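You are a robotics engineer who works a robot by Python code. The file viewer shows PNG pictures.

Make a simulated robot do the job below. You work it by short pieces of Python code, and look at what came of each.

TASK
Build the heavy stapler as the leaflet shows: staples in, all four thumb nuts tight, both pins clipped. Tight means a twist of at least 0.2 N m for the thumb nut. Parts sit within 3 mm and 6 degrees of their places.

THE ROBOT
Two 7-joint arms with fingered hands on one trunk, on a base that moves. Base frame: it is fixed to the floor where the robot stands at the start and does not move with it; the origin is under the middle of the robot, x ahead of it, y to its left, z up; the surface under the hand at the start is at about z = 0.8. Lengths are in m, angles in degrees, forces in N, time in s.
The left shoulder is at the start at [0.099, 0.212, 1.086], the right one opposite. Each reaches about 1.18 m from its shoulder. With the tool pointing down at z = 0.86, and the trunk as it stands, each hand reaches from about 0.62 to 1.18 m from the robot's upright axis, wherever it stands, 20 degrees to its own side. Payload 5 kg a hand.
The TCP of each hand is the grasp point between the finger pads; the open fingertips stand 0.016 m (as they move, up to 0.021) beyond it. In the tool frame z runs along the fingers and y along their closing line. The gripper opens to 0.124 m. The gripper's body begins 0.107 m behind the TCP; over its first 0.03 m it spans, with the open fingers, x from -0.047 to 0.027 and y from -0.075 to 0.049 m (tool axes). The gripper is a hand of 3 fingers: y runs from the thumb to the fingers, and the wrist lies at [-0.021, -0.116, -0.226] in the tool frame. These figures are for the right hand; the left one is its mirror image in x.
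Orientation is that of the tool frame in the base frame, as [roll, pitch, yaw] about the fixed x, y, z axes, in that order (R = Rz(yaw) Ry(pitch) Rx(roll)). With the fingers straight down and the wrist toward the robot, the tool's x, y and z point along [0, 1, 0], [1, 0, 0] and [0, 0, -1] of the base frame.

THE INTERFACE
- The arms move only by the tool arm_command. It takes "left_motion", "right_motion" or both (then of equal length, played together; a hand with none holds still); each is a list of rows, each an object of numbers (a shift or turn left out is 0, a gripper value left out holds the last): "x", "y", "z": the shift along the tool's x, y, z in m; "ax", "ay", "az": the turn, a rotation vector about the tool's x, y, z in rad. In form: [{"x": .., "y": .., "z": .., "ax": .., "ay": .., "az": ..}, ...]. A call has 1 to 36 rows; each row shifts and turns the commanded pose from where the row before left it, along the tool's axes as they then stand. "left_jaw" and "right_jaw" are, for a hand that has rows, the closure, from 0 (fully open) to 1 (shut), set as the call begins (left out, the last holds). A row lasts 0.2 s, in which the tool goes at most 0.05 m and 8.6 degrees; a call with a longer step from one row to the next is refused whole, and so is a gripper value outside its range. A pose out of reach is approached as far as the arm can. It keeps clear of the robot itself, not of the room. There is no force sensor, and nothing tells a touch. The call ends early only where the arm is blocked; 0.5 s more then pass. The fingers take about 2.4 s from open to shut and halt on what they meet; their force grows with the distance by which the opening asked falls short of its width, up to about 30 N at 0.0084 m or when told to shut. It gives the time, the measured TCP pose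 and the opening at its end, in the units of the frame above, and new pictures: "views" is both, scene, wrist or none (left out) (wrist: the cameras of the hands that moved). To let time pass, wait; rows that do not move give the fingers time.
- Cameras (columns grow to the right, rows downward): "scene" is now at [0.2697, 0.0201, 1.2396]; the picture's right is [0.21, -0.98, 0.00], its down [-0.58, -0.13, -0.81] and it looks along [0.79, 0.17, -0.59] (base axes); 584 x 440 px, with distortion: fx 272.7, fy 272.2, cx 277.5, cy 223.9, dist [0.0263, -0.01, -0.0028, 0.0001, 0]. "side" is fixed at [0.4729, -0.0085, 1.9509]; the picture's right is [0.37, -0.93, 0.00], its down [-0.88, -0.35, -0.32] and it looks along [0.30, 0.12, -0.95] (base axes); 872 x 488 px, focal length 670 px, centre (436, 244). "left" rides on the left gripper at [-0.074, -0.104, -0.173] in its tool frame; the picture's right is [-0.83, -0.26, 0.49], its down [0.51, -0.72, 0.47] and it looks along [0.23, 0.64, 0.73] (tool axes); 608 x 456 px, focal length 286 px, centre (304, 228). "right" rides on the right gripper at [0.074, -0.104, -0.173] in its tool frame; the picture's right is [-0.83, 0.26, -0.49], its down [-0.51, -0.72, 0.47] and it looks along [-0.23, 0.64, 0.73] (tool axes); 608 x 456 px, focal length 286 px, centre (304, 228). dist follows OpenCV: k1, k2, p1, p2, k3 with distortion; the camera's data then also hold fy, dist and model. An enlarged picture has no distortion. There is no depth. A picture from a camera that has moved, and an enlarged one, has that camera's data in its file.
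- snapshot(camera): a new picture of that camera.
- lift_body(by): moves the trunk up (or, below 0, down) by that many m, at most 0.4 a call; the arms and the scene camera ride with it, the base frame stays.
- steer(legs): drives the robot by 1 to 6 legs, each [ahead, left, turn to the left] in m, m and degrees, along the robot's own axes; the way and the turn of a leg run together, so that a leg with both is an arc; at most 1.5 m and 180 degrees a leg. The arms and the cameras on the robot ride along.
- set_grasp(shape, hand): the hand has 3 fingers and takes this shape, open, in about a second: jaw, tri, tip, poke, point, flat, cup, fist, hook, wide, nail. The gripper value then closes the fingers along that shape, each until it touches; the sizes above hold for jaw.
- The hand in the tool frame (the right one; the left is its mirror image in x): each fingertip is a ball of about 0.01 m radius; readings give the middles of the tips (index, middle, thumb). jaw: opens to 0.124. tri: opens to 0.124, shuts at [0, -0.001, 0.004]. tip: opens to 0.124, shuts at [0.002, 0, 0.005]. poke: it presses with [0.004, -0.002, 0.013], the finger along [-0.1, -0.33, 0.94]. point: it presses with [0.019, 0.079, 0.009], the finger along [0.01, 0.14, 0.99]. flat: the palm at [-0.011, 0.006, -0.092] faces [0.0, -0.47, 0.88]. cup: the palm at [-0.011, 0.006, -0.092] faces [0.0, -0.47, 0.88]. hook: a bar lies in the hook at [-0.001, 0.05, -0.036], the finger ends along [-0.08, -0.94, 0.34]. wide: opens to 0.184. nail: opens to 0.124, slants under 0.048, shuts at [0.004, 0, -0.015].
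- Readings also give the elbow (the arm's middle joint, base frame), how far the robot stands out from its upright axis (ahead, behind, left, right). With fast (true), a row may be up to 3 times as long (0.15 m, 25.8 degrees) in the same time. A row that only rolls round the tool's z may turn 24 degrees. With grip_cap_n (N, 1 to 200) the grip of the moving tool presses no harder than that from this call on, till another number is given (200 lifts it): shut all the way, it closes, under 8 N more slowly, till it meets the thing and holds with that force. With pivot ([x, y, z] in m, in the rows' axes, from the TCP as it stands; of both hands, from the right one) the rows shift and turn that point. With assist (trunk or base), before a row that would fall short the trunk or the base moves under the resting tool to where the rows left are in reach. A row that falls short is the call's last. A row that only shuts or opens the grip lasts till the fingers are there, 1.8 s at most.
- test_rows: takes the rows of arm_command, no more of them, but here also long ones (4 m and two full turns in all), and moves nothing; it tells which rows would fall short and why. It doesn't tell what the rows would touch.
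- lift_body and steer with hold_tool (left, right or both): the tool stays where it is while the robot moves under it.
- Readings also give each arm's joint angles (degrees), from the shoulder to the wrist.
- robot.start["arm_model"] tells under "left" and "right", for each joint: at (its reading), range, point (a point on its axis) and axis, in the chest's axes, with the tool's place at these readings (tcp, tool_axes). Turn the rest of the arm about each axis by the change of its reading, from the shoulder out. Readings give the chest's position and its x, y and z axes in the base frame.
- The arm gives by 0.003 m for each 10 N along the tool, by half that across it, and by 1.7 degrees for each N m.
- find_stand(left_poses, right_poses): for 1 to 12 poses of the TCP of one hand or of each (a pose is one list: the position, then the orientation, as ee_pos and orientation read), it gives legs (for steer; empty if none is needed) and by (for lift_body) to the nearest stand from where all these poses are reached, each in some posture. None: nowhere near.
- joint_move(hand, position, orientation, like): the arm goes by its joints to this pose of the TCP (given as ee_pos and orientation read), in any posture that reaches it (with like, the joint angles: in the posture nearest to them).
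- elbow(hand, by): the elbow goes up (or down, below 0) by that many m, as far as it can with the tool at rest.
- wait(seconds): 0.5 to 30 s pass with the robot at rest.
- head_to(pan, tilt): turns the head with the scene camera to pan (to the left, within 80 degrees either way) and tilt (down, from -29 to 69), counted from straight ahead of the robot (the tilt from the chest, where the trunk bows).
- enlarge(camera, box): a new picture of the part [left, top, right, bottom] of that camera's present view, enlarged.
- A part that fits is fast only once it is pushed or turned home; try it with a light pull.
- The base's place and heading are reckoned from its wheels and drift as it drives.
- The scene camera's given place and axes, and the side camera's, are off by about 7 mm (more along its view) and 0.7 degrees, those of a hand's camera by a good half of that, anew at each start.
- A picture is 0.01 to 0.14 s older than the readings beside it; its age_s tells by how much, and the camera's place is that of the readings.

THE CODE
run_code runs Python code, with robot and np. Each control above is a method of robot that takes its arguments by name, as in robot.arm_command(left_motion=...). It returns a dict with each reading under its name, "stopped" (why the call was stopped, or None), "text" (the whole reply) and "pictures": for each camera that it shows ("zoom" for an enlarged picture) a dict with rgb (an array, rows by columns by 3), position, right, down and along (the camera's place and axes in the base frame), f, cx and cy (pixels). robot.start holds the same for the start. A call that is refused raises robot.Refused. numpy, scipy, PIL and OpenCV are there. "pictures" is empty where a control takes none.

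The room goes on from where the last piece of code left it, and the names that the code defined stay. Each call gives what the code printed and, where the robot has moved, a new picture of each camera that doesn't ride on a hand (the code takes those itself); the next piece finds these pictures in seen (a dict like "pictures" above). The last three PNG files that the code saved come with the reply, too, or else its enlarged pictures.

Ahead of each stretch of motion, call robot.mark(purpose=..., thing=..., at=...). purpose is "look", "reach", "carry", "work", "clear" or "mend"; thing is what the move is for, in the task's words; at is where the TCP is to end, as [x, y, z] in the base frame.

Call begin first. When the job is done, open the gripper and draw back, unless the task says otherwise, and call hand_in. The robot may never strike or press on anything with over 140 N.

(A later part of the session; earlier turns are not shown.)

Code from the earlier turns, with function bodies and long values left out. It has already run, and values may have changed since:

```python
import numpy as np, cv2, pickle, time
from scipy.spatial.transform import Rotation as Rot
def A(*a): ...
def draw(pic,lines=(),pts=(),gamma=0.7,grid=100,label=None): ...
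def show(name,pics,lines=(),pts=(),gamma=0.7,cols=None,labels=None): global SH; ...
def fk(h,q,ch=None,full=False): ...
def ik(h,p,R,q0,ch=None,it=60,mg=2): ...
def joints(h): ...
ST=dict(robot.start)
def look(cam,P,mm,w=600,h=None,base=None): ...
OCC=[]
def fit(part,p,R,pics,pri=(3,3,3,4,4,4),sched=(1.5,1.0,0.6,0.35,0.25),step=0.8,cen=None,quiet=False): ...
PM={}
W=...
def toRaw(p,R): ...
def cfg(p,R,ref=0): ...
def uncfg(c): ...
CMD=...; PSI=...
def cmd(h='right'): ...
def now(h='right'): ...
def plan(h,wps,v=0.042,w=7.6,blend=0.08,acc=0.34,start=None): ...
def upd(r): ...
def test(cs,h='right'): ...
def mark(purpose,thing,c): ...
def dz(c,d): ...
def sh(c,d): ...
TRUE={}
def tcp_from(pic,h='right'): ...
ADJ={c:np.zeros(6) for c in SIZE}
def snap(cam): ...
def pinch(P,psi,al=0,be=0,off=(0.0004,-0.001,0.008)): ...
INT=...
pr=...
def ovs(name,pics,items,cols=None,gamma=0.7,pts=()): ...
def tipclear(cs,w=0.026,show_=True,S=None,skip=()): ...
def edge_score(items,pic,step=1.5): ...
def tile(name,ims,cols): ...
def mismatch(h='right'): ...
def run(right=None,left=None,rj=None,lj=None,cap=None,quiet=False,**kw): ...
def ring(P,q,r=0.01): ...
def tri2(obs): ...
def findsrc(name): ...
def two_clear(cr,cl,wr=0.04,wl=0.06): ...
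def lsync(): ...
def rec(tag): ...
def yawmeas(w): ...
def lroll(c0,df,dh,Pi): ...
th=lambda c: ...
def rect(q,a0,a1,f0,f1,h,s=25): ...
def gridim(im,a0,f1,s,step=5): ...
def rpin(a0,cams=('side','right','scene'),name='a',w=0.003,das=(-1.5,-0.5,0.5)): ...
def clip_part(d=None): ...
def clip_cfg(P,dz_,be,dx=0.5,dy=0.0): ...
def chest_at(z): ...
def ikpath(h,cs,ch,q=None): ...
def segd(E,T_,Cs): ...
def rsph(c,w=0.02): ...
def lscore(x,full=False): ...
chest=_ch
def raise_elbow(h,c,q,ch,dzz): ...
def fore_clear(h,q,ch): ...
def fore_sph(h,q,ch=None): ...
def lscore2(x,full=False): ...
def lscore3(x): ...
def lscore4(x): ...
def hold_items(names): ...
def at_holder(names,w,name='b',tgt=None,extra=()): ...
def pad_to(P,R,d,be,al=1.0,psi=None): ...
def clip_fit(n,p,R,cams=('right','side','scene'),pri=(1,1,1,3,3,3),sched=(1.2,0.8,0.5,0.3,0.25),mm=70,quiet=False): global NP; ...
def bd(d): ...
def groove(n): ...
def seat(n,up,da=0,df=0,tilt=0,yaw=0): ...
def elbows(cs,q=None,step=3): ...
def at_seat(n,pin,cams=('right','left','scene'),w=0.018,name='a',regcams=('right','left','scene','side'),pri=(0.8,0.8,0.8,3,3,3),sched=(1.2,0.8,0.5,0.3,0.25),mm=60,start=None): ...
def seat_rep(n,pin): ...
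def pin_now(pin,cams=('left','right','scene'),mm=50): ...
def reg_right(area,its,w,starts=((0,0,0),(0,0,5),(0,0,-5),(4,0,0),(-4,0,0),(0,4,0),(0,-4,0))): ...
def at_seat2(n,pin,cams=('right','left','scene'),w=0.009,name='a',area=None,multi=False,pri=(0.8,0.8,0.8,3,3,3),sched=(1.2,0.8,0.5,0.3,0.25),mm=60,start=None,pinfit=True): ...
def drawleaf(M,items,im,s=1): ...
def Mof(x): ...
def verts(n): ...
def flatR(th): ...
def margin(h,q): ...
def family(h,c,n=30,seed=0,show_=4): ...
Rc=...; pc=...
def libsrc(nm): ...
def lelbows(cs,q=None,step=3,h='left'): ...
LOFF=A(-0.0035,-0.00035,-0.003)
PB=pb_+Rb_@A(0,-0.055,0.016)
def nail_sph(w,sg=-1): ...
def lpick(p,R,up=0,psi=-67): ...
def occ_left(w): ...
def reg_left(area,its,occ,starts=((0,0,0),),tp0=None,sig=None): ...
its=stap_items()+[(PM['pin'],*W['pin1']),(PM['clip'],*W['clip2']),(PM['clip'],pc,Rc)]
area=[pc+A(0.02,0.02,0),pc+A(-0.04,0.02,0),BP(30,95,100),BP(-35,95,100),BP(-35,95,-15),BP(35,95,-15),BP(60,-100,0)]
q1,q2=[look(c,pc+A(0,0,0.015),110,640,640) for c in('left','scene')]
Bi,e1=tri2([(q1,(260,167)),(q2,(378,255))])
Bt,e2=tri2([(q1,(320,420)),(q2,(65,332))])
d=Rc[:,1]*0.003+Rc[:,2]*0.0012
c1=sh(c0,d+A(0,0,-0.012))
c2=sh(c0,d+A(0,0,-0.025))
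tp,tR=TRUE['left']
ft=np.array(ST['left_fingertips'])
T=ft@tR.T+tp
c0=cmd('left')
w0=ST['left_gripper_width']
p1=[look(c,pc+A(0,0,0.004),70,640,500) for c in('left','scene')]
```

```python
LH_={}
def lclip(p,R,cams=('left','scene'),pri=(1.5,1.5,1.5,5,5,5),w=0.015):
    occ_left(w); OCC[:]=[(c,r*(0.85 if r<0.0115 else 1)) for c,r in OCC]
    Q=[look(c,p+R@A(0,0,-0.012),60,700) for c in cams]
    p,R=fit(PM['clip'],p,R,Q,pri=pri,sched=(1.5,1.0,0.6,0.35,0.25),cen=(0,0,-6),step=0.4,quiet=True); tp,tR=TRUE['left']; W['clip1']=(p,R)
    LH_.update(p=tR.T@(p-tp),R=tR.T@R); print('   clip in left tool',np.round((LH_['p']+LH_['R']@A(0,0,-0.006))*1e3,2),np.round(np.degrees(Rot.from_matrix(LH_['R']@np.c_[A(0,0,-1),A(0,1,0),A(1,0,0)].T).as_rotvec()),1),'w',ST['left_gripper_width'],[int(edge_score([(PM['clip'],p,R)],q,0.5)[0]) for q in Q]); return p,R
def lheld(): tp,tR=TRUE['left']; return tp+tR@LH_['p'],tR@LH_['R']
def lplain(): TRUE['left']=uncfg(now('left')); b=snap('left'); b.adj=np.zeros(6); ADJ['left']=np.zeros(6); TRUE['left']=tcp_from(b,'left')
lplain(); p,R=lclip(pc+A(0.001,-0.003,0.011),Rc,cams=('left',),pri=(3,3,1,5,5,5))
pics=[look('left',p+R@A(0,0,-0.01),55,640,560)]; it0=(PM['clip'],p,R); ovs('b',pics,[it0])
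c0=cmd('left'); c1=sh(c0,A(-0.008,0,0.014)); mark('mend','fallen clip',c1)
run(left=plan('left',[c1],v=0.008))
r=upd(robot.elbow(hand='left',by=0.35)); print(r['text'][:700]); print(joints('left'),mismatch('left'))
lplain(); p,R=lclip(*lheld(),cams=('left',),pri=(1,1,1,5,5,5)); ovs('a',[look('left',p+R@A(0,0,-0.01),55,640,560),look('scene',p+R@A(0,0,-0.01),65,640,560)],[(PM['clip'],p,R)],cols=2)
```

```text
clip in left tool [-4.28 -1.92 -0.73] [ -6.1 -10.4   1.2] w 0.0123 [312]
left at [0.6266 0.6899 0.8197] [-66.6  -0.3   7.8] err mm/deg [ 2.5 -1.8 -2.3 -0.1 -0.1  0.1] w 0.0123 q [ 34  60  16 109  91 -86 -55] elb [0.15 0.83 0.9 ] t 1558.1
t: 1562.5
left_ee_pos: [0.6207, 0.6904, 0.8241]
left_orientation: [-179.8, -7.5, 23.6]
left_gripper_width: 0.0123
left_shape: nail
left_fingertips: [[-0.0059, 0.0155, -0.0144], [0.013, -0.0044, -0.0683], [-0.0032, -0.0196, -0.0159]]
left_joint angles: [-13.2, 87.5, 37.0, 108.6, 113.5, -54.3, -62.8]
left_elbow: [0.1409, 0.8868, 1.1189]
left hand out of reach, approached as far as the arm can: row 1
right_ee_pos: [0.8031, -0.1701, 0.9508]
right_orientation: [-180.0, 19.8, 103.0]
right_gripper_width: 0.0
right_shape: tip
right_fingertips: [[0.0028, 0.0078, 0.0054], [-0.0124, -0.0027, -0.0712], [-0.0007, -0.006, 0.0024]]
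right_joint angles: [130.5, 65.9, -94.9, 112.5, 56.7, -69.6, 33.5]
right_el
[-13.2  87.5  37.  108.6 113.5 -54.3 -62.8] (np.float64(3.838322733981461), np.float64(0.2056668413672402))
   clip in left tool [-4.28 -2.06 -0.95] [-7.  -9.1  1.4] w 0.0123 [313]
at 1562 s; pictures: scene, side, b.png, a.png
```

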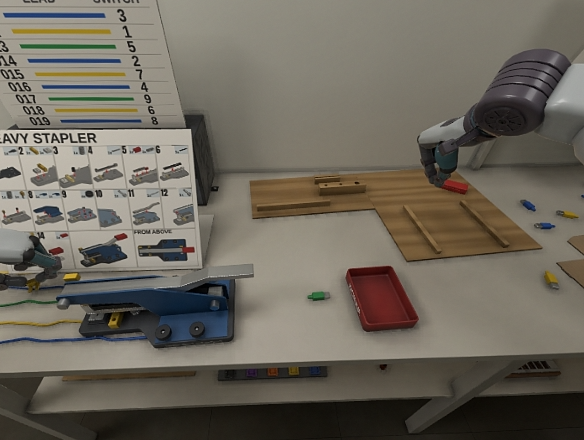

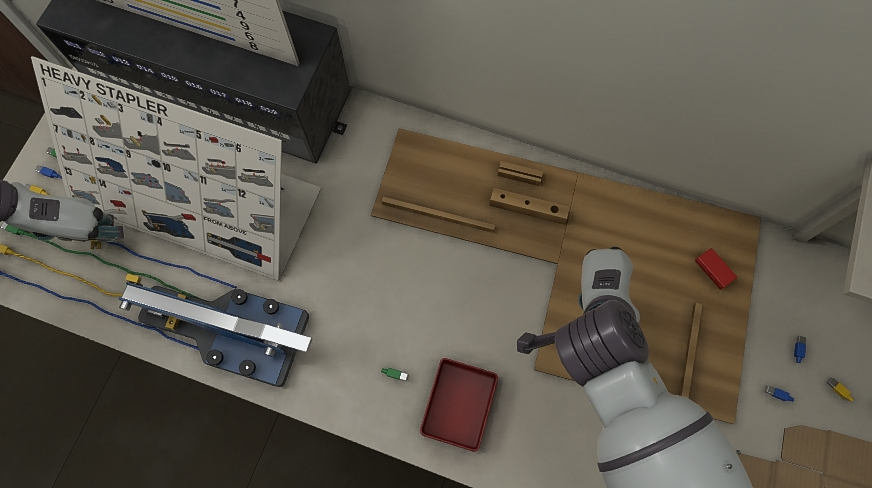

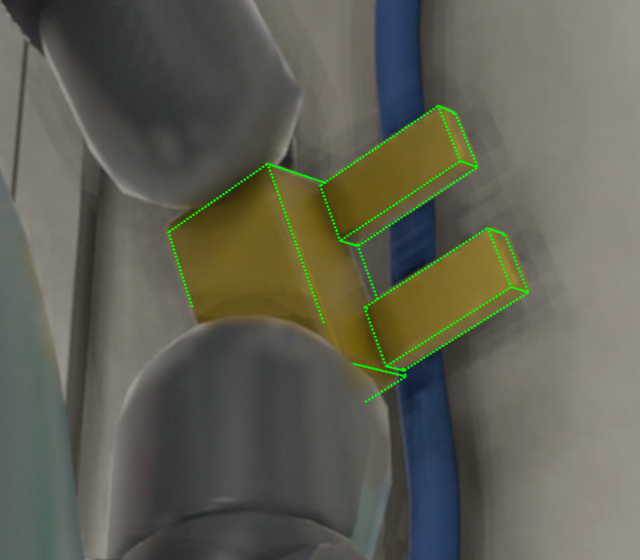

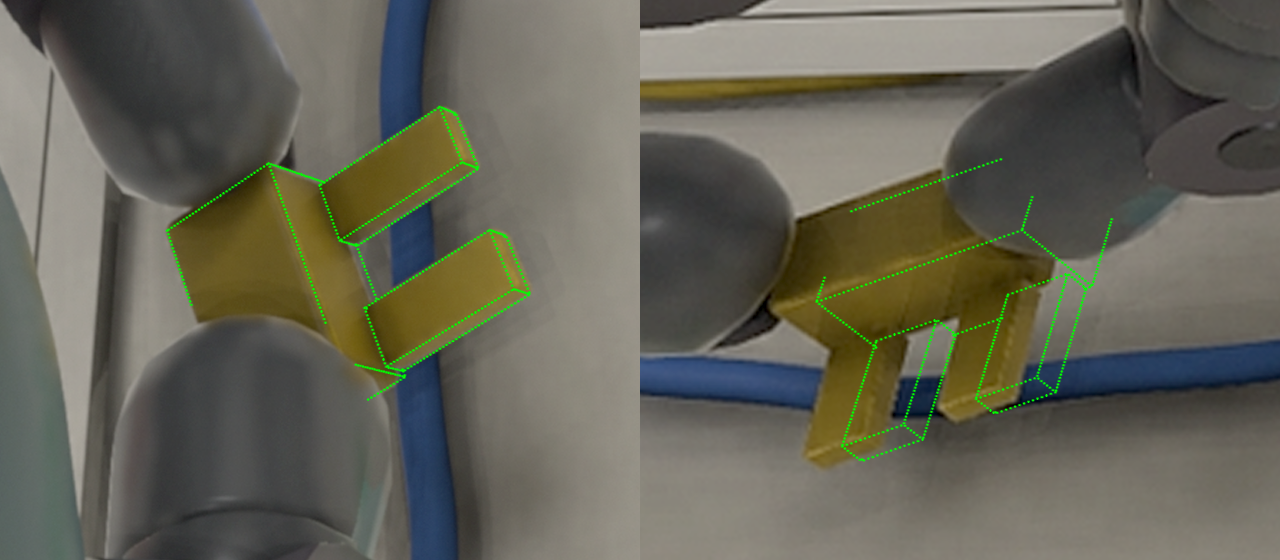

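```python
print(r['text'][700:1800]); print(chest()[0])
c0=cmd('left'); M1=A(0.635,0.47,0.985,-32,0,8)
csA=plan('left',[dz(c0,0.05),A(0.615,0.62,0.965,-55,0,8),M1],v=[0.025,0.04,0.035],blend=[0.04,0.08])
qA=lelbows(csA,step=3); r=test(csA,'left')
LB_=pinch(PB+A(0,0,0.025),8,0,8,off=LOFF)
csB=plan('left',[A(0.70,0.28,0.985,-10,0,8),A(0.85,0.12,0.91,6,0,8),LB_],v=[0.042,0.042,0.018],blend=[0.1,0.05],start=M1)
for dzz in (0.2,0.3):
    q3,e=raise_elbow('left',M1,qA,None,dzz); print('raised',dzz,np.round(q3),e); lelbows(csB,q3,step=4)
print({k:v for k,v in tipclear(csA+csB,0.03,show_=False,S=nail_sph(0.016)).items() if v[0]<70},two_clear([cmd()],csB,0.02,0.03))
```

```text
bow: [0.3445, -0.4392, 1.1659]
trunk travel left (down, up): [-0.318, 0.245]
robot x, y, heading: [0.0333, 0.1953, 0.2]
stands out: [0.821, 0.288, 0.765, 0.717]
chest position: [0.103, 0.1971, 1.1513]
chest axes: [[0.8346, 0.0003, -0.5508], [-0.0003, 1.0, 0.0001], [0.5508, 0.0001, 0.8346]]
head pan, tilt: [0.1, 42.0]
[0.1066 0.1983 1.1467]
0 [0.62 0.69 0.83] [-66.  -0.   8.] elb [0.14 0.89 1.11] [-13  87  38 109 113 -56 -62] 35 0.0 {'table': 0.199, 'leaflet': 0.142, 'stapler': 0.188, 'tray': 0.726}
3 [0.62 0.67 0.9 ] [-63.  -0.   8.] elb [0.13 0.89 1.11] [ -9  85  43 113 110 -62 -51] 31 0.0 {'table': 0.246, 'leaflet': 0.183, 'stapler': 0.216, 'tray': 0.728}
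6 [0.62 0.59 0.97] [-51.  -0.   8.] elb [0.16 0.89 1.13] [ -6  89  48 124  98 -60 -20] 20 0.0 {'table': 0.299, 'leaflet': 0.241, 'stapler': 0.227, 'tray': 0.67}
9 [0.63 0.5  0.98] [-36.   0.   8.] elb [0.22 0.87 1.21] [ -7 102  47 132  82 -55  18] 12 0.0 {'table': 0.337, 'leaflet': 0.258, 'stapler': 0.229, 'tray': 0.579}
11 [0.64 0.47 0.98] [-32.   0.   8.] elb [0.25 0.86 1.24] [ -8 106  48 134  78 -55  28] 10 0.0 {'table': 0.346, 'leaflet': 0.261, 'stapler': 0.232, 'tray': 0.556}
   worst {'table': 0.199, 'leaflet': 0.142, 'stapler': 0.188, 'tray': 0.556}
12 rows: every row is in reach
left fingertips at the last pose, as now bent (base frame): [[0.641, 0.453, 1.001], [0.631, 0.472, 1.057], [0.612, 0.474, 1.004]]
raised 0.2 [ 19. 132.   8. 134.  83. -25.  36.] 0.0
0 [0.64 0.46 0.98] [-31.   0.   8.] elb [0.24 0.76 1.44] [ 18 133   9 134  81 -25  39] 10 0.0 {'table': 0.357, 'leaflet': 0.26, 'stapler': 0.233, 'tray': 0.549}
4 [0.68 0.33 0.98] [-16.   0.   8.] elb [0.37 0.67 1.45] [  0 145  33 130  70 -42  77] 2 0.0 {'table': 0.356, 'leaflet': 0.233, 'stapler': 0.231, 'tray': 0.432}
8 [0.77 0.2  0.95] [-2.  0.  8.] elb [0.52 0.66 1.24] [-40 145  76 115  62 -78  81] 2 0.033 {'table': 0.319, 'leaflet': 0.168, 'stapler': 0.198, 'tray': 0.33}
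12 [0.85 0.12 0.9 ] [6. 0. 8.] elb [0.53 0.66 1.2 ] [-47 145  76 105  60 -77  89] 2 0.154 {'table': 0.268, 'leaflet': 0.096, 'stapler': 0.159, 'tray': 0.308}
16 [0.89 0.1  0.84] [8. 0. 8.] elb [0.54 0.66 1.16] [-52 145  76 101  56 -75  91] 2 0.199 {'table': 0.213, 'leaflet': 0.053, 'stapler': 0.12, 'tray': 0.282}
17 [0.89 0.09 0.84] [8. 0. 8.] elb [0.54 0.66 1.15] [-53 145  76 101  55 -75  91] 2 0.203 {'table': 0.207, 'leaflet': 0.049, 'stapler': 0.116, 'tray': 0.28}
   worst {'table': 0.207, 'leaflet': 0.049, 'stapler': 0.116, 'tray': 0.28}
raised 0.3 [ 20. 147.  -1. 134.  81.  -9.  44.] 0.0
0 [0.64 0.46 0.98] [-31.   0.   8.] elb [0.25 0.68 1.51] [ 20 145   2 134  79 -12  46] 2 0.0 {'table': 0.357, 'leaflet': 0.26, 'stapler': 0.232, 'tray': 0.549}
4 [0.68 0.33 0.98] [-16.   0.   8.] elb [0.37 0.67 1.45] [  0 145  33 130  70 -42  77] 2 0.0 {'table': 0.356, 'leaflet': 0.233, 'stapler': 0.231, 'tray': 0.432}
8 [0.77 0.2  0.95] [-2.  0.  8.] elb [0.52 0.66 1.24] [-40 145  76 115  62 -78  81] 2 0.033 {'table': 0.319, 'leaflet': 0.168, 'stapler': 0.198, 'tray': 0.33}
12 [0.85 0.12 0.9 ] [6. 0. 8.] elb [0.53 0.66 1.2 ] [-47 145  76 105  60 -77  89] 2 0.154 {'table': 0.268, 'leaflet': 0.096, 'stapler': 0.159, 'tray': 0.308}
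16 [0.89 0.1  0.84] [8. 0. 8.] elb [0.54 0.66 1.16] [-52 145  76 101  56 -75  91] 2 0.199 {'table': 0.213, 'leaflet': 0.053, 'stapler': 0.12, 'tray': 0.282}
17 [0.89 0.09 0.84] [8. 0. 8.] elb [0.54 0.66 1.15] [-53 145  76 101  55 -75  91] 2 0.203 {'table': 0.207, 'leaflet': 0.049, 'stapler': 0.116, 'tray': 0.28}
   worst {'table': 0.207, 'leaflet': 0.049, 'stapler': 0.116, 'tray': 0.28}
{'leaflet': (32.6, 'mi pip', 0), 'pinholder': (20.9, 'ix dip', 29), 'clips': (69.3, 'ix dip', 29)} (0.073, 'palm', 'camera', 17)
at 1562 s; pictures: scene, side
```

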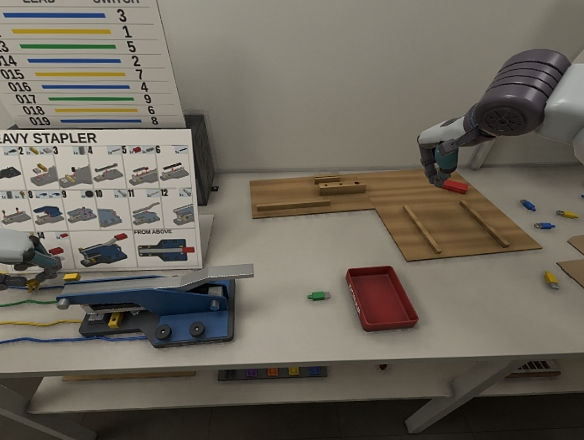

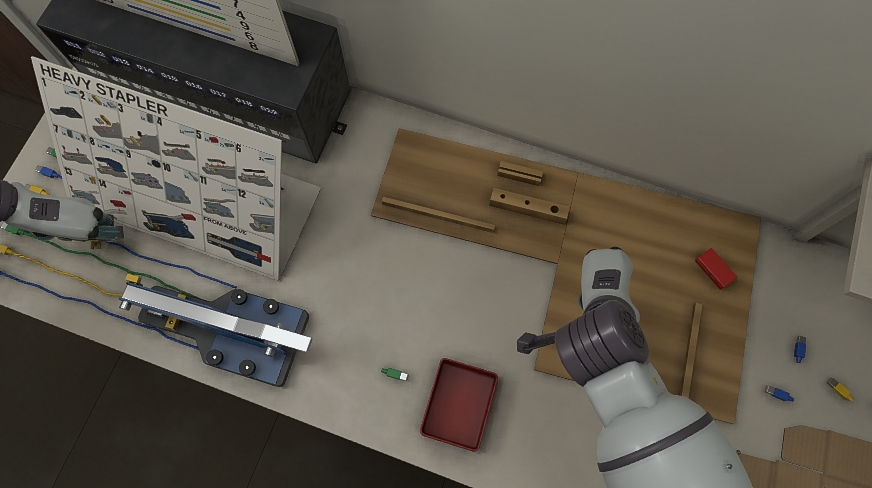

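```python
P1=A(0.595,0.64,0.985,-56,0,8); csA=plan('left',[dz(c0,0.04),P1],v=[0.025,0.035],blend=0.04); qA=lelbows(csA,step=3)
for P2,like in ((A(0.72,0.27,1.0,-8,0,8),[145,38,-112,124,68,-64,78]),(A(0.78,0.2,0.99,0,0,8),[140,28,-108,115,66,-68,85])):
    qB,e=ik('left',*uncfg(P2),like); print('end',np.round(qB),e)
    cs=[cfg(*fk('left',qA+(qB-qA)*s,None,True)[:2],-30) for s in np.linspace(0,1,11)]
    for s,c in zip(np.linspace(0,1,11),cs):
        qq=qA+(qB-qA)*s; print(round(s,1),np.round(c[:3],3),np.round(c[3:]),fore_clear('left',qq,None)[1],tipclear([c],0,show_=False,S=nail_sph(0.016))['leaflet'][:2])
    lelbows(plan('left',[A(0.86,0.11,0.91,6,0,8),LB_],v=[0.042,0.018],blend=0.05,start=P2),qB,step=4)
```

```text
0 [0.62 0.69 0.83] [-66.  -0.   8.] elb [0.14 0.89 1.11] [-13  87  38 109 113 -56 -62] 35 0.0 {'table': 0.199, 'leaflet': 0.142, 'stapler': 0.188, 'tray': 0.726}
3 [0.61 0.67 0.9 ] [-63.  -0.   8.] elb [0.13 0.89 1.1 ] [ -9  84  44 114 109 -63 -50] 30 0.0 {'table': 0.248, 'leaflet': 0.193, 'stapler': 0.222, 'tray': 0.732}
6 [0.6  0.64 0.98] [-57.  -0.   8.] elb [0.12 0.89 1.1 ] [ -5  83  51 121 105 -69 -34] 23 0.0 {'table': 0.295, 'leaflet': 0.258, 'stapler': 0.263, 'tray': 0.73}
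7 [0.6  0.64 0.98] [-56.   0.   8.] elb [0.12 0.89 1.1 ] [ -4  83  52 121 105 -69 -33] 23 0.0 {'table': 0.299, 'leaflet': 0.263, 'stapler': 0.265, 'tray': 0.73}
   worst {'table': 0.199, 'leaflet': 0.142, 'stapler': 0.188, 'tray': 0.726}
end [ 153.   39. -112.  122.   69.  -73.   76.] 0.0
0.0 [0.595 0.64  0.985] [-56.   0.   8.] [0.124 0.888 1.097] (132.9, 'mi pip')
0.1 [0.595 0.63  0.959] [-47.   3.   1.] [0.124 0.883 1.055] (114.5, 'mi pip')
0.2 [0.606 0.595 0.938] [-40.   4.  -7.] [0.145 0.873 1.013] (90.3, 'mi pip')
0.3 [0.625 0.54  0.927] [-35.   4. -14.] [0.187 0.86  0.98 ] (65.5, 'mi pip')
0.4 [0.645 0.471 0.927] [-33.   3. -20.] [0.243 0.842 0.963] (46.4, 'mi pip')
0.5 [0.661 0.396 0.938] [-32.   1. -22.] [0.309 0.82  0.969] (37.3, 'mi pip')
0.6 [0.669 0.326 0.952] [-32.  -2. -22.] [0.375 0.796 1.   ] (46.1, 'mi mcp')
0.7 [0.672 0.27  0.964] [-30.  -5. -18.] [0.431 0.77  1.055] (86.0, 'mi mcp')
0.8 [0.677 0.238 0.971] [-25.  -7. -11.] [0.469 0.743 1.131] (119.5, 'mi mcp')
0.9 [0.692 0.237 0.98 ] [-18.  -5.  -1.] [0.484 0.715 1.221] (122.3, 'mi pip')
1.0 [0.72 0.27 1.  ] [-8.  0.  8.] [0.469 0.688 1.317] (88.8, 'mi pip')
0 [0.72 0.27 1.  ] [-8.  0.  8.] elb [0.47 0.68 1.32] [ 153   39 -112  122   69  -73   77] 17 0.0 {'table': 0.369, 'leaflet': 0.225, 'stapler': 0.245, 'tray': 0.391}
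4 [0.81 0.17 0.95] [1. 0. 8.] elb [0.55 0.56 1.29] [ 145   23 -113  105   68  -74   85] 25 0.0 {'table': 0.317, 'leaflet': 0.165, 'stapler': 0.215, 'tray': 0.298}
8 [0.87 0.11 0.89] [6. 0. 8.] elb [0.59 0.47 1.25] [ 139   11 -113   88   67  -74   87] 31 0.0 {'table': 0.261, 'leaflet': 0.133, 'stapler': 0.182, 'tray': 0.241}
12 [0.89 0.09 0.84] [8. 0. 8.] elb [0.6  0.44 1.21] [ 135    8 -115   82   65  -72   88] 31 0.0 {'table': 0.211, 'leaflet': 0.114, 'stapler': 0.152, 'tray': 0.204}
   worst {'table': 0.211, 'leaflet': 0.114, 'stapler': 0.152, 'tray': 0.204}
end [ 148.   28. -109.  110.   70.  -78.   82.] 0.0
0.0 [0.595 0.64  0.985] [-56.   0.   8.] [0.124 0.888 1.097] (132.9, 'mi pip')
0.1 [0.595 0.64  0.952] [-44.   3.  -1.] [0.12  0.881 1.046] (108.9, 'mi pip')
0.2 [0.609 0.61  0.921] [-36.   4. -11.] [0.141 0.868 0.994] (76.2, 'mi pip')
0.3 [0.634 0.552 0.902] [-31.   3. -20.] [0.186 0.849 0.952] (40.5, 'mi pip')
0.4 [0.663 0.474 0.898] [-29.   0. -27.] [0.25  0.824 0.928] (10.5, 'mi pip')
0.5 [0.687 0.386 0.908] [-28.  -3. -30.] [0.326 0.793 0.929] (-6.9, 'mi pip')
0.6 [0.701 0.3   0.924] [-28.  -8. -29.] [0.403 0.759 0.96 ] (13.8, 'palm')
0.7 [0.708 0.228 0.939] [-26. -11. -24.] [0.47  0.721 1.018] (79.1, 'palm2')
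0.8 [0.717 0.183 0.95 ] [-20. -13. -15.] [0.517 0.682 1.101] (134.1, 'wrist0')
0.9 [0.74  0.172 0.961] [-11.  -9.  -3.] [0.539 0.642 1.199] (162.3, 'palm')
1.0 [0.78 0.2  0.99] [-0.  0.  8.] [0.529 0.602 1.305] (143.8, 'mi pip')
0 [0.78 0.2  0.99] [0. 0. 8.] elb [0.53 0.6  1.3 ] [ 147   27 -109  109   69  -78   83] 23 0.0 {'table': 0.358, 'leaflet': 0.192, 'stapler': 0.244, 'tray': 0.343}
4 [0.85 0.12 0.92] [5. 0. 8.] elb [0.58 0.5  1.26] [ 140   15 -111   93   67  -76   86] 30 0.0 {'table': 0.288, 'leaflet': 0.143, 'stapler': 0.194, 'tray': 0.263}
8 [0.88 0.1  0.86] [7. 0. 8.] elb [0.59 0.46 1.22] [ 135   10 -113   84   65  -74   87] 33 0.0 {'table': 0.231, 'leaflet': 0.117, 'stapler': 0.162, 'tray': 0.218}
10 [0.89 0.09 0.84] [8. 0. 8.] elb [0.6  0.45 1.2 ] [ 133    8 -113   82   64  -73   87] 31 0.0 {'table': 0.211, 'leaflet': 0.111, 'stapler': 0.148, 'tray': 0.204}
   worst {'table': 0.211, 'leaflet': 0.111, 'stapler': 0.148, 'tray': 0.204}
at 1562 s; pictures: none, as the robot has not moved
```

```python
P1=A(0.605,0.575,0.995,-48,0,8); csA=plan('left',[dz(c0,0.04),A(0.605,0.65,0.96,-60,0,8),P1],v=[0.025,0.035,0.035],blend=[0.04,0.05]); qA=lelbows(csA,step=20)
for P2,like in ((P1,[135,88,-92,127,95,-58,-12]),(A(0.62,0.52,1.0,-40,0,8),[135,80,-95,131,88,-55,10])):
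    qB,e=ik('left',*uncfg(P2),like); print('end',np.round(qB),e)
    for s in np.linspace(0,1,7):
        qq=qA+(qB-qA)*s; c=cfg(*fk('left',qq,None,True)[:2],-30); print(round(s,1),np.round(c[:3],3),np.round(c[3:]),fore_clear('left',qq,None)[1],tipclear([c],0,show_=False,S=nail_sph(0.016))['leaflet'][:2])
    lelbows(plan('left',[A(0.70,0.28,0.99,-10,0,8),A(0.86,0.11,0.91,6,0,8),LB_],v=[0.042,0.042,0.018],blend=[0.1,0.05],start=P2),qB,step=4)
print(findsrc('cfg')[:400]); print(libsrc('def rawpose('))
```

```text
0 [0.62 0.69 0.83] [-66.  -0.   8.] elb [0.14 0.89 1.11] [-13  87  38 109 113 -56 -62] 35 0.0 {'table': 0.199, 'leaflet': 0.142, 'stapler': 0.188, 'tray': 0.726}
9 [0.6  0.57 1.  ] [-48.   0.   8.] elb [0.15 0.89 1.13] [ -5  89  51 127  97 -63 -13] 17 0.0 {'table': 0.318, 'leaflet': 0.272, 'stapler': 0.251, 'tray': 0.67}
   worst {'table': 0.199, 'leaflet': 0.142, 'stapler': 0.188, 'tray': 0.67}
end [136.  91. -91. 127.  97. -62. -13.] 0.0
0.0 [0.605 0.575 0.995] [-48.   0.   8.] [0.154 0.889 1.135] (127.1, 'ix dip')
0.2 [0.606 0.571 0.995] [-48.   0.   8.] [0.158 0.889 1.136] (126.3, 'ix dip')
0.3 [0.607 0.569 0.996] [-49.  -0.   8.] [0.16  0.888 1.138] (126.1, 'ix dip')
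0.5 [0.607 0.569 0.996] [-49.  -0.   8.] [0.16  0.888 1.141] (126.3, 'ix dip')
0.7 [0.607 0.571 0.996] [-49.  -0.   8.] [0.158 0.888 1.142] (126.7, 'ix dip')
0.8 [0.606 0.574 0.996] [-48.  -0.   8.] [0.155 0.889 1.142] (127.1, 'ix dip')
1.0 [0.605 0.575 0.995] [-48.   0.   8.] [0.153 0.889 1.14 ] (127.1, 'ix dip')
0 [0.61 0.57 0.99] [-47.   0.   8.] elb [0.16 0.89 1.14] [136  90 -91 128  96 -62 -11] 16 0.0 {'table': 0.32, 'leaflet': 0.271, 'stapler': 0.249, 'tray': 0.663}
4 [0.65 0.44 0.99] [-31.   0.   8.] elb [0.29 0.86 1.17] [136  73 -92 133  75 -67  31] 11 0.0 {'table': 0.324, 'leaflet': 0.256, 'stapler': 0.213, 'tray': 0.536}
8 [0.7  0.29 0.98] [-12.   0.   8.] elb [0.47 0.73 1.21] [136  47 -94 126  63 -82  67] 18 0.0 {'table': 0.331, 'leaflet': 0.222, 'stapler': 0.21, 'tray': 0.4}
12 [0.8  0.17 0.94] [0. 0. 8.] elb [0.57 0.59 1.19] [131  26 -96 105  59 -86  79] 29 0.0 {'table': 0.301, 'leaflet': 0.142, 'stapler': 0.182, 'tray': 0.292}
16 [0.87 0.11 0.89] [6. 0. 8.] elb [0.6  0.49 1.16] [127  14 -98  88  56 -85  81] 30 0.0 {'table': 0.257, 'leaflet': 0.106, 'stapler': 0.152, 'tray': 0.24}
20 [0.89 0.09 0.84] [8. 0. 8.] elb [0.6  0.47 1.13] [ 124   11 -100   82   54  -82   82] 33 0.0 {'table': 0.211, 'leaflet': 0.092, 'stapler': 0.121, 'tray': 0.204}
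   worst {'table': 0.211, 'leaflet': 0.092, 'stapler': 0.121, 'tray': 0.204}
end [139.  85. -93. 131.  87. -63.   7.] 0.0
0.0 [0.605 0.575 0.995] [-48.   0.   8.] [0.154 0.889 1.135] (127.1, 'ix dip')
0.2 [0.605 0.57  0.992] [-46.   1.   7.] [0.156 0.889 1.127] (124.5, 'ix dip')
0.3 [0.608 0.559 0.99 ] [-44.   1.   6.] [0.163 0.888 1.121] (121.2, 'ix dip')
0.5 [0.611 0.545 0.989] [-43.   2.   6.] [0.174 0.887 1.119] (117.9, 'ix dip')
0.7 [0.615 0.531 0.991] [-43.   2.   6.] [0.188 0.885 1.124] (115.5, 'ix dip')
0.8 [0.618 0.522 0.995] [-42.   1.   7.] [0.198 0.884 1.136] (114.2, 'ix dip')
1.0 [0.62 0.52 1.  ] [-40.  -0.   8.] [0.203 0.883 1.154] (114.3, 'ix dip')
0 [0.62 0.51 1.  ] [-39.   0.   8.] elb [0.21 0.88 1.16] [139  84 -93 131  86 -63   9] 13 0.0 {'table': 0.325, 'leaflet': 0.271, 'stapler': 0.233, 'tray': 0.609}
4 [0.67 0.38 0.99] [-23.   0.   8.] elb [0.37 0.82 1.2 ] [138  63 -94 132  68 -73  49] 12 0.0 {'table': 0.329, 'leaflet': 0.248, 'stapler': 0.215, 'tray': 0.481}
8 [0.74 0.24 0.97] [-6.  0.  8.] elb [0.52 0.67 1.22] [136  37 -96 118  61 -84  75] 26 0.0 {'table': 0.329, 'leaflet': 0.189, 'stapler': 0.205, 'tray': 0.35}
12 [0.84 0.13 0.92] [4. 0. 8.] elb [0.59 0.52 1.19] [131  18 -98  95  58 -85  81] 30 0.0 {'table': 0.283, 'leaflet': 0.119, 'stapler': 0.172, 'tray': 0.262}
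16 [0.88 0.1  0.86] [7. 0. 8.] elb [0.6  0.48 1.16] [ 126   12 -100   84   56  -82   82] 33 0.0 {'table': 0.232, 'leaflet': 0.099, 'stapler': 0.137, 'tray': 0.219}
18 [0.89 0.09 0.84] [8. 0. 8.] elb [0.6  0.46 1.14] [ 125   11 -101   82   55  -81   82] 34 0.0 {'table': 0.211, 'leaflet': 0.094, 'stapler': 0.124, 'tray': 0.204}
   worst {'table': 0.211, 'leaflet': 0.094, 'stapler': 0.124, 'tray': 0.204}
Traceback (most recent call last):
  File "code611", line 7, in <module>
    print(findsrc('cfg')[:400]); print(libsrc('def rawpose('))
          ~~~~~~~^^^^^^^
  File "code421", line 7, in findsrc
    i=src.rfind('def '+name+'('); j=src.find('\ndef ',i+5); return src[i:j] if i>=0 else name+' ?'
      ^^^^^^^^^
AttributeError: 'NoneType' object has no attribute 'rfind'
at 1562 s; pictures: none, as the robot has not moved
```

```python
r=test(csA,'left'); assert 'every row' in r['text']
mark('mend','fallen clip',LB_); run(left=csA)
qA=joints('left'); P2=A(0.62,0.52,1.0,-40,0,8); qB,e=ik('left',*uncfg(P2),[139,85,-93,131,87,-63,7])
dev=[cfg(*fk('left',qA+(qB-qA)*s,None,True)[:2],-30) for s in np.linspace(0,1,9)]; zmin=min(c[2] for c in dev); xmax=max(c[0] for c in dev); print(np.round(qA),np.round(qB),zmin,xmax)
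assert zmin>0.96 and xmax<0.66 and 0.010<ST['left_gripper_width']<0.016
pr,Rr=toRaw(*uncfg(P2)); r=upd(robot.joint_move(hand='left',position=[float(v) for v in pr],orientation=[float(v) for v in Rot.from_matrix(Rr).as_euler('xyz',degrees=True)],like=[float(v) for v in qB]))
CMD['left']=(pr,Rr); INT['left']=CMD['left']; PSI['left']=-40; print(r['text'][:420],mismatch('left'))
lplain(); p,R=lclip(*lheld(),cams=('left',),pri=(1,1,1,5,5,5))
```

```text
10 rows: every row is in reach
left fingertips at the last pose, as now bent (base frame): [[0.606, 0.556, 1.011], [0.602, 0.578, 1.067], [0.585, 0.584, 1.014]]
left at [0.606  0.5712 0.9922] [-48.2   0.2   7.9] err mm/deg [ 1.  -3.8 -2.8 -0.2  0.2 -0.1] w 0.0123 q [  0  89  47 128  98 -63 -13] elb [0.15 0.89 1.14] t 1564.9
[ -0.  89.  47. 128.  98. -63. -13.] [140.  85. -92. 131.  88. -64.   6.] 0.9881317661554744 0.6198509723780399
Traceback (most recent call last):
  File "code612", line 6, in <module>
    pr,Rr=toRaw(*uncfg(P2)); r=upd(robot.joint_move(hand='left',position=[float(v) for v in pr],orientation=[float(v) for v in Rot.from_matrix(Rr).as_euler('xyz',degrees=True)],like=[float(v) for v in qB]))
                                   ~~~~~~~~~~~~~~~~^^^^^^^^^^^^^^^^^^^^^^^^^^^^^^^^^^^^^^^^^^^^^^^^^^^^^^^^^^^^^^^^^^^^^^^^^^^^^^^^^^^^^^^^^^^^^^^^^^^^^^^^^^^^^^^^^^^^^^^^^^^^^^^^^^^^^^^^^^^^^^^^^^^^^^^^^^
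Refused: it found no way there; nothing moved
at 1565 s; pictures: scene, side
```

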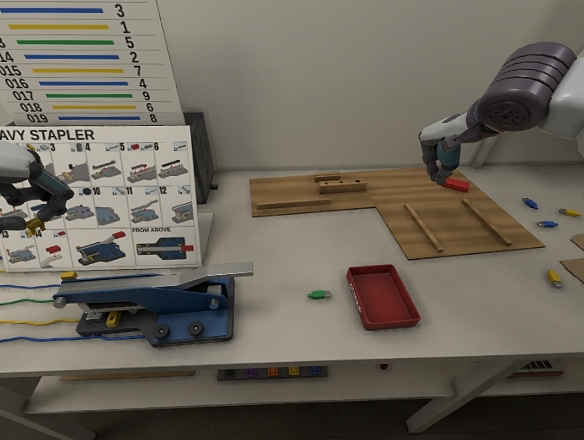

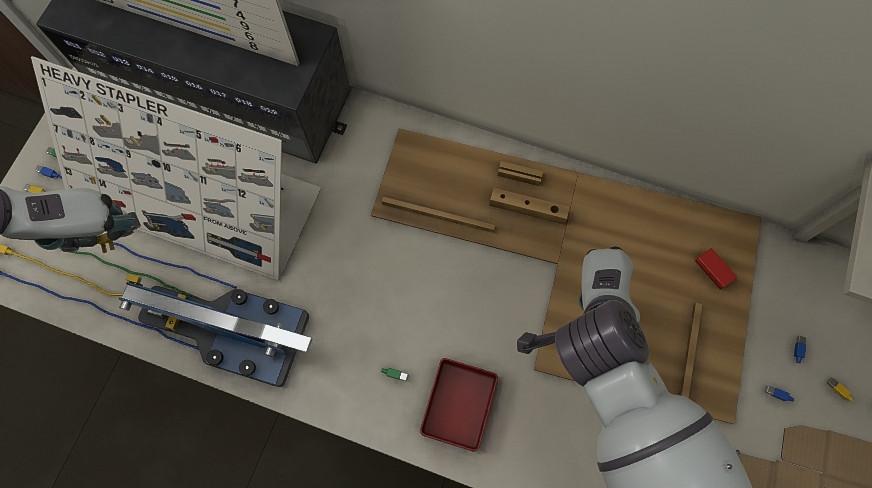

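```python
def jmove(P2,like,zlim=0.955,leaf=45):
    qA=joints('left'); qB,e=ik('left',*uncfg(P2),like)
    dev=[cfg(*fk('left',qA+(qB-qA)*s,None,True)[:2],-30) for s in np.linspace(0,1,9)]; zmin=min(c[2] for c in dev); lf=tipclear(dev,0,show_=False,S=nail_sph(0.016))['leaflet'][0]; print(np.round(qB),round(zmin,3),lf)
    if zmin<zlim or lf<leaf or e>1e-3: print('not safe'); return False
    pr,Rr=toRaw(*uncfg(P2))
    try: r=upd(robot.joint_move(hand='left',position=[round(float(v),4) for v in pr],orientation=[round(float(v),2) for v in Rot.from_matrix(Rr).as_euler('xyz',degrees=True)],like=[round(float(v),1) for v in qB]))
    except robot.Refused as ex: print('refused',ex); return False
    CMD['left']=(pr,Rr); INT['left']=CMD['left']; PSI['left']=P2[3]; print(r['text'][:420],mismatch('left')); return True
print(ST['left_ee_pos'],ST['left_orientation'],np.round(toRaw(*uncfg(P2))[0],4),np.round(Rot.from_matrix(toRaw(*uncfg(P2))[1]).as_euler('xyz',degrees=True),1))
ok=jmove(A(0.665,0.54,1.0,-42,0,8),[125,80,-85,122,88,-63,0])
if ok: lplain(); p,R=lclip(*lheld(),cams=('left',),pri=(1,1,1,5,5,5))
```

```text
[0.6013, 0.5713, 0.9966] [180.0, -7.9, 41.9] [0.6154 0.5201 1.0042] [-179.8   -8.    50.1]
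[128.  82. -82. 123.  90. -64.  -1.] 0.984 75.6
refused it found no way there; nothing moved
at 1565 s; pictures: scene, side
```

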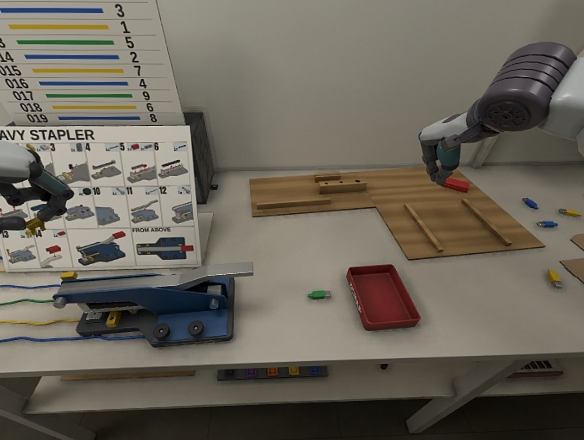

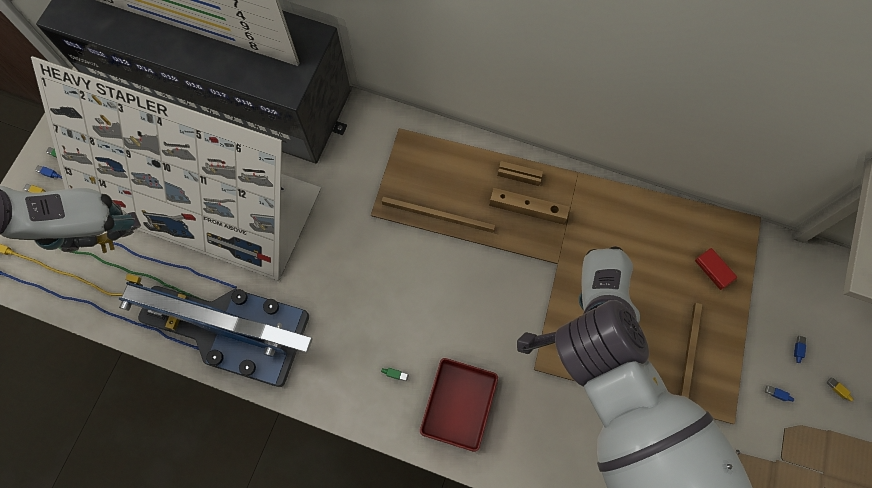

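```python
def move_elbow(h,c,q,dzz):
    p,R=uncfg(c); q,_=ik(h,p,R,q); z0=fk(h,q,None,True)[2][3][2]; sg=np.sign(dzz)
    for k in range(400):
        pp_,RR,P,AX=fk(h,q,None,True); J=np.r_[np.cross(AX,pp_-P).T,0.3*AX.T]; n=np.linalg.svd(J)[2][-1]
        if sg*(fk(h,q+n*0.5,None,True)[2][3][2]-P[3][2])<0: n=-n
        q,e=ik(h,p,R,q+n*1.5)
        if sg*(fk(h,q,None,True)[2][3][2]-z0)>=abs(dzz): break
    return q
c0=cmd('left'); M1=A(0.66,0.40,1.0,-24,0,8); csM=plan('left',[M1],v=0.04)
for dzz in (-0.05,-0.1):
    q1=move_elbow('left',c0,joints('left'),dzz); print('down',dzz,np.round(q1)); q2=lelbows(csM,q1,step=10)
    q3=move_elbow('left',M1,q2,0.2); print('  up',np.round(q3))
    lelbows(plan('left',[A(0.72,0.26,0.99,-8,0,8),A(0.86,0.11,0.91,6,0,8),LB_],v=[0.042,0.042,0.018],blend=[0.1,0.05],start=M1),q3,step=6)
r=test(plan('left',[A(0.70,0.28,0.99,-10,0,8),A(0.86,0.11,0.91,6,0,8),LB_],v=[0.042,0.042,0.018],blend=[0.1,0.05]),'left'); print(r['text'])
```

```text
down -0.05 [ 44.  82.   8. 127.  94. -71. -13.]
0 [0.61 0.57 1.  ] [-47.   0.   8.] elb [0.17 0.89 1.09] [ 47  85   3 128  94 -69 -11] 16 0.0 {'table': 0.299, 'leaflet': 0.272, 'stapler': 0.236, 'tray': 0.664}
7 [0.66 0.4  1.  ] [-24.   0.   8.] elb [0.4  0.77 0.97] [  89   51  -33  133   61 -100   32] 11 0.0 {'table': 0.105, 'leaflet': 0.229, 'stapler': 0.117, 'tray': 0.5}
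   worst {'table': 0.105, 'leaflet': 0.229, 'stapler': 0.117, 'tray': 0.5}
  up [136.  66. -89. 132.  71. -74.  44.]
0 [0.66 0.39 1.  ] [-23.   0.   8.] elb [0.36 0.83 1.18] [136  64 -89 132  70 -74  45] 12 0.0 {'table': 0.312, 'leaflet': 0.253, 'stapler': 0.211, 'tray': 0.494}
6 [0.77 0.21 0.96] [-3.  0.  8.] elb [0.54 0.63 1.19] [133  32 -93 112  60 -88  76] 27 0.0 {'table': 0.309, 'leaflet': 0.161, 'stapler': 0.191, 'tray': 0.326}
12 [0.88 0.1  0.88] [7. 0. 8.] elb [0.6  0.49 1.15] [126  14 -97  87  55 -86  80] 29 0.0 {'table': 0.243, 'leaflet': 0.099, 'stapler': 0.14, 'tray': 0.23}
15 [0.89 0.09 0.84] [8. 0. 8.] elb [0.6  0.47 1.12] [124  11 -98  82  53 -83  81] 32 0.0 {'table': 0.21, 'leaflet': 0.09, 'stapler': 0.117, 'tray': 0.204}
   worst {'table': 0.21, 'leaflet': 0.09, 'stapler': 0.117, 'tray': 0.204}
down -0.1 [ 48.  75.   7. 127.  91. -79. -12.]
0 [0.61 0.57 1.  ] [-47.   0.   8.] elb [0.19 0.87 1.03] [ 50  76   5 128  90 -78 -10] 16 0.0 {'table': 0.261, 'leaflet': 0.272, 'stapler': 0.216, 'tray': 0.664}
7 [0.66 0.4  1.  ] [-24.   0.   8.] elb [0.4  0.77 0.97] [  89   51  -33  133   61 -101   32] 11 0.0 {'table': 0.101, 'leaflet': 0.226, 'stapler': 0.115, 'tray': 0.5}
   worst {'table': 0.101, 'leaflet': 0.226, 'stapler': 0.115, 'tray': 0.5}
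  up [135.  66. -88. 132.  71. -74.  44.]
0 [0.66 0.39 1.  ] [-23.   0.   8.] elb [0.36 0.83 1.17] [135  64 -88 132  70 -75  45] 12 0.0 {'table': 0.309, 'leaflet': 0.253, 'stapler': 0.209, 'tray': 0.494}
6 [0.77 0.21 0.96] [-3.  0.  8.] elb [0.55 0.63 1.19] [132  32 -92 112  60 -88  76] 27 0.0 {'table': 0.307, 'leaflet': 0.161, 'stapler': 0.189, 'tray': 0.326}
12 [0.88 0.1  0.88] [7. 0. 8.] elb [0.6  0.49 1.14] [126  14 -96  87  54 -86  80] 29 0.0 {'table': 0.242, 'leaflet': 0.099, 'stapler': 0.138, 'tray': 0.23}
15 [0.89 0.09 0.84] [8. 0. 8.] elb [0.6  0.47 1.12] [123  11 -97  82  53 -84  80] 31 0.0 {'table': 0.209, 'leaflet': 0.089, 'stapler': 0.116, 'tray': 0.204}
   worst {'table': 0.209, 'leaflet': 0.089, 'stapler': 0.116, 'tray': 0.204}
21 rows: every row is in reach
left fingertips at the last pose, as now bent (base frame): [[0.908, 0.086, 0.855], [0.887, 0.095, 0.911], [0.872, 0.084, 0.857]]
every row is in reach
left fingertips at the last pose, as now bent (base frame): [[0.908, 0.086, 0.855], [0.887, 0.095, 0.911], [0.872, 0.084, 0.857]]
at 1565 s; pictures: scene, side
```

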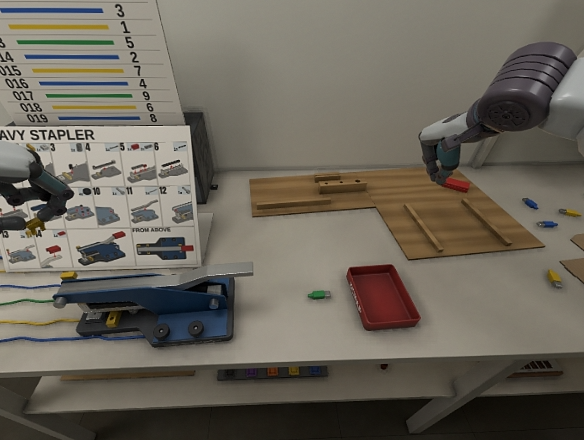

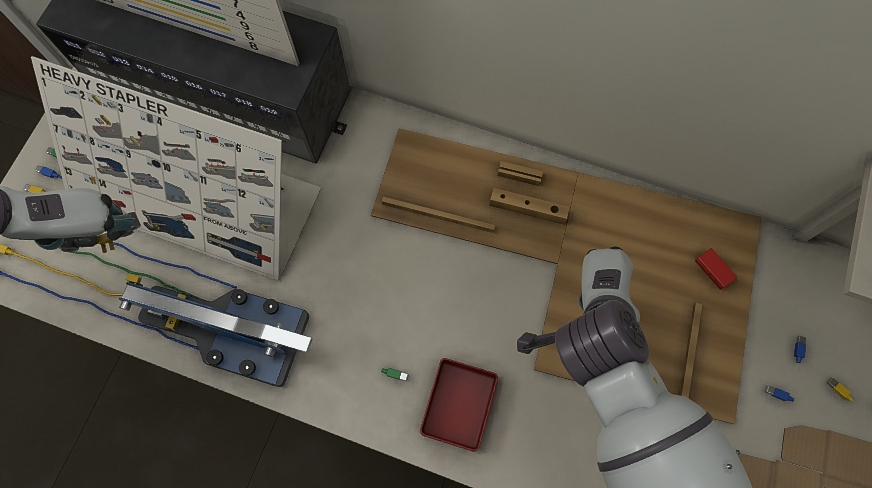

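```python
r=test(csM,'left'); assert 'every row' in r['text']
run(left=csM); q2=joints('left')
csB=plan('left',[A(0.72,0.26,0.99,-8,0,8),A(0.86,0.11,0.91,6,0,8),LB_],v=[0.042,0.042,0.018],blend=[0.1,0.05])
lelbows(csB,step=4); r=test(csB,'left')
lplain(); p,R=lclip(*lheld(),cams=('left',),pri=(1,1,1,5,5,5))
```

```text
8 rows: every row is in reach
left fingertips at the last pose, as now bent (base frame): [[0.668, 0.384, 1.016], [0.655, 0.402, 1.072], [0.637, 0.401, 1.019]]
left at [0.6627 0.397  0.9996] [-24.1   0.4   8. ] err mm/deg [ 2.7 -3.  -0.4 -0.1  0.4  0. ] w 0.0122 q [-11 120  52 132  74 -57  50] elb [0.32 0.81 1.31] t 1566.8
0 [0.66 0.39 1.  ] [-23.   0.   8.] elb [0.33 0.8  1.31] [-11 121  52 132  74 -57  52] 12 0.0 {'table': 0.371, 'leaflet': 0.253, 'stapler': 0.247, 'tray': 0.494}
4 [0.72 0.27 0.98] [-9.  0.  8.] elb [0.46 0.67 1.36] [-18 144  57 123  71 -63  79] 3 0.0 {'table': 0.357, 'leaflet': 0.217, 'stapler': 0.232, 'tray': 0.384}
8 [0.82 0.15 0.93] [2. 0. 8.] elb [0.53 0.65 1.09] [-63 145 101 105  51 -99  78] 2 0.148 {'table': 0.212, 'leaflet': 0.093, 'stapler': 0.102, 'tray': 0.328}
12 [0.88 0.1  0.88] [7. 0. 8.] elb [0.53 0.65 1.08] [-64 145 101  98  47 -99  84] 2 0.249 {'table': 0.208, 'leaflet': 0.06, 'stapler': 0.098, 'tray': 0.344}
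15 [0.89 0.09 0.84] [8. 0. 8.] elb [0.54 0.65 1.15] [-53 145  80  95  58 -88  95] 2 0.282 {'table': 0.225, 'leaflet': 0.025, 'stapler': 0.129, 'tray': 0.313}
   worst {'table': 0.208, 'leaflet': 0.025, 'stapler': 0.098, 'tray': 0.311}
16 rows: left hand would fall short: row 7, 8, 9, 10, 11, 12, 13, 14, 15, 16 (row 7: joint 2 at its end (1 is at the shoulder); short by 0.015 m and 1.0 degrees; another posture of the arm reaches the last pose; with assist the robot looks for a place from which the rows are in reach)
left fingertips at the last pose, as now bent (base frame): [[0.907, 0.086, 0.855], [0.887, 0.095, 0.911], [0.872, 0.084, 0.857]]
   clip in left tool [-4.17 -2.09 -1.06] [-8.4 -8.   1.7] w 0.0122 [301]
at 1567 s; pictures: scene, side, 13731_zoom.png
```

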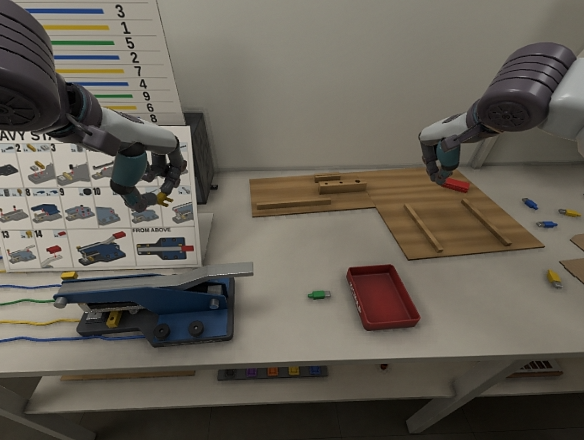

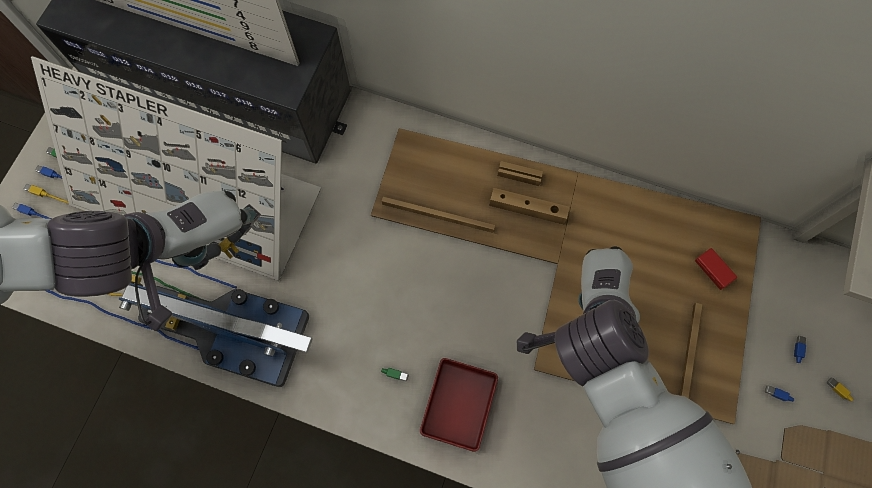

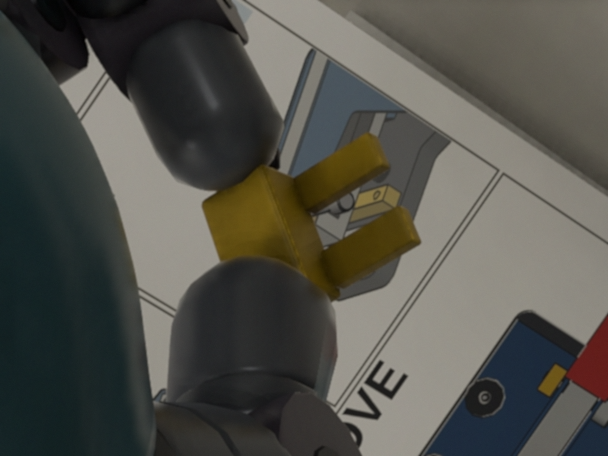

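```python
P1=A(0.61,0.59,0.995,-49,0,8); csR=plan('left',[P1],v=0.042); q1=lelbows(csR,step=10); print(np.round(move_elbow('left',P1,q1,-0.06)))
r=test(csR,'left'); assert 'every row' in r['text']
mark('mend','fallen clip',LB_); run(left=csR)
r=upd(robot.elbow(hand='left',by=-0.06)); print(joints('left'),ST['left_elbow'],mismatch('left'),r['stopped'])
csM=plan('left',[M1],v=0.042); q2=lelbows(csM,step=10)
```

```text
0 [0.66 0.41 1.  ] [-25.   0.   8.] elb [0.32 0.82 1.3 ] [-10 119  51 133  75 -57  48] 11 0.0 {'table': 0.372, 'leaflet': 0.256, 'stapler': 0.247, 'tray': 0.506}
7 [0.61 0.59 1.  ] [-49.   0.   8.] elb [0.15 0.89 1.13] [ -2  88  49 125  99 -64 -17] 19 0.0 {'table': 0.314, 'leaflet': 0.266, 'stapler': 0.252, 'tray': 0.683}
   worst {'table': 0.314, 'leaflet': 0.256, 'stapler': 0.24, 'tray': 0.506}
[ 42.  81.  10. 125.  95. -73. -16.]
8 rows: every row is in reach
left fingertips at the last pose, as now bent (base frame): [[0.611, 0.571, 1.011], [0.607, 0.593, 1.067], [0.59, 0.599, 1.014]]
left at [0.6118 0.5883 0.9923] [-49.1   0.    8. ] err mm/deg [ 1.8 -1.7 -2.7 -0.1  0.   0. ] w 0.0122 q [  0  89  48 125 100 -64 -17] elb [0.15 0.89 1.13] t 1568.9
[ 30.9  88.   21.8 125.  100.4 -67.9 -16. ] [0.1579, 0.8845, 1.1002] (np.float64(3.4147577931343274), np.float64(0.15687764558132744)) None
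0 [0.61 0.58 1.  ] [-48.   0.   8.] elb [0.16 0.89 1.1 ] [ 31  89  22 125 100 -67 -14] 19 0.0 {'table': 0.303, 'leaflet': 0.266, 'stapler': 0.243, 'tray': 0.677}
7 [0.66 0.4  1.  ] [-24.   0.   8.] elb [0.29 0.76 1.39] [ 12 132  29 132  82 -42  52] 12 0.0 {'table': 0.372, 'leaflet': 0.255, 'stapler': 0.247, 'tray': 0.5}
   worst {'table': 0.303, 'leaflet': 0.255, 'stapler': 0.243, 'tray': 0.5}
at 1572 s; pictures: scene, side
```

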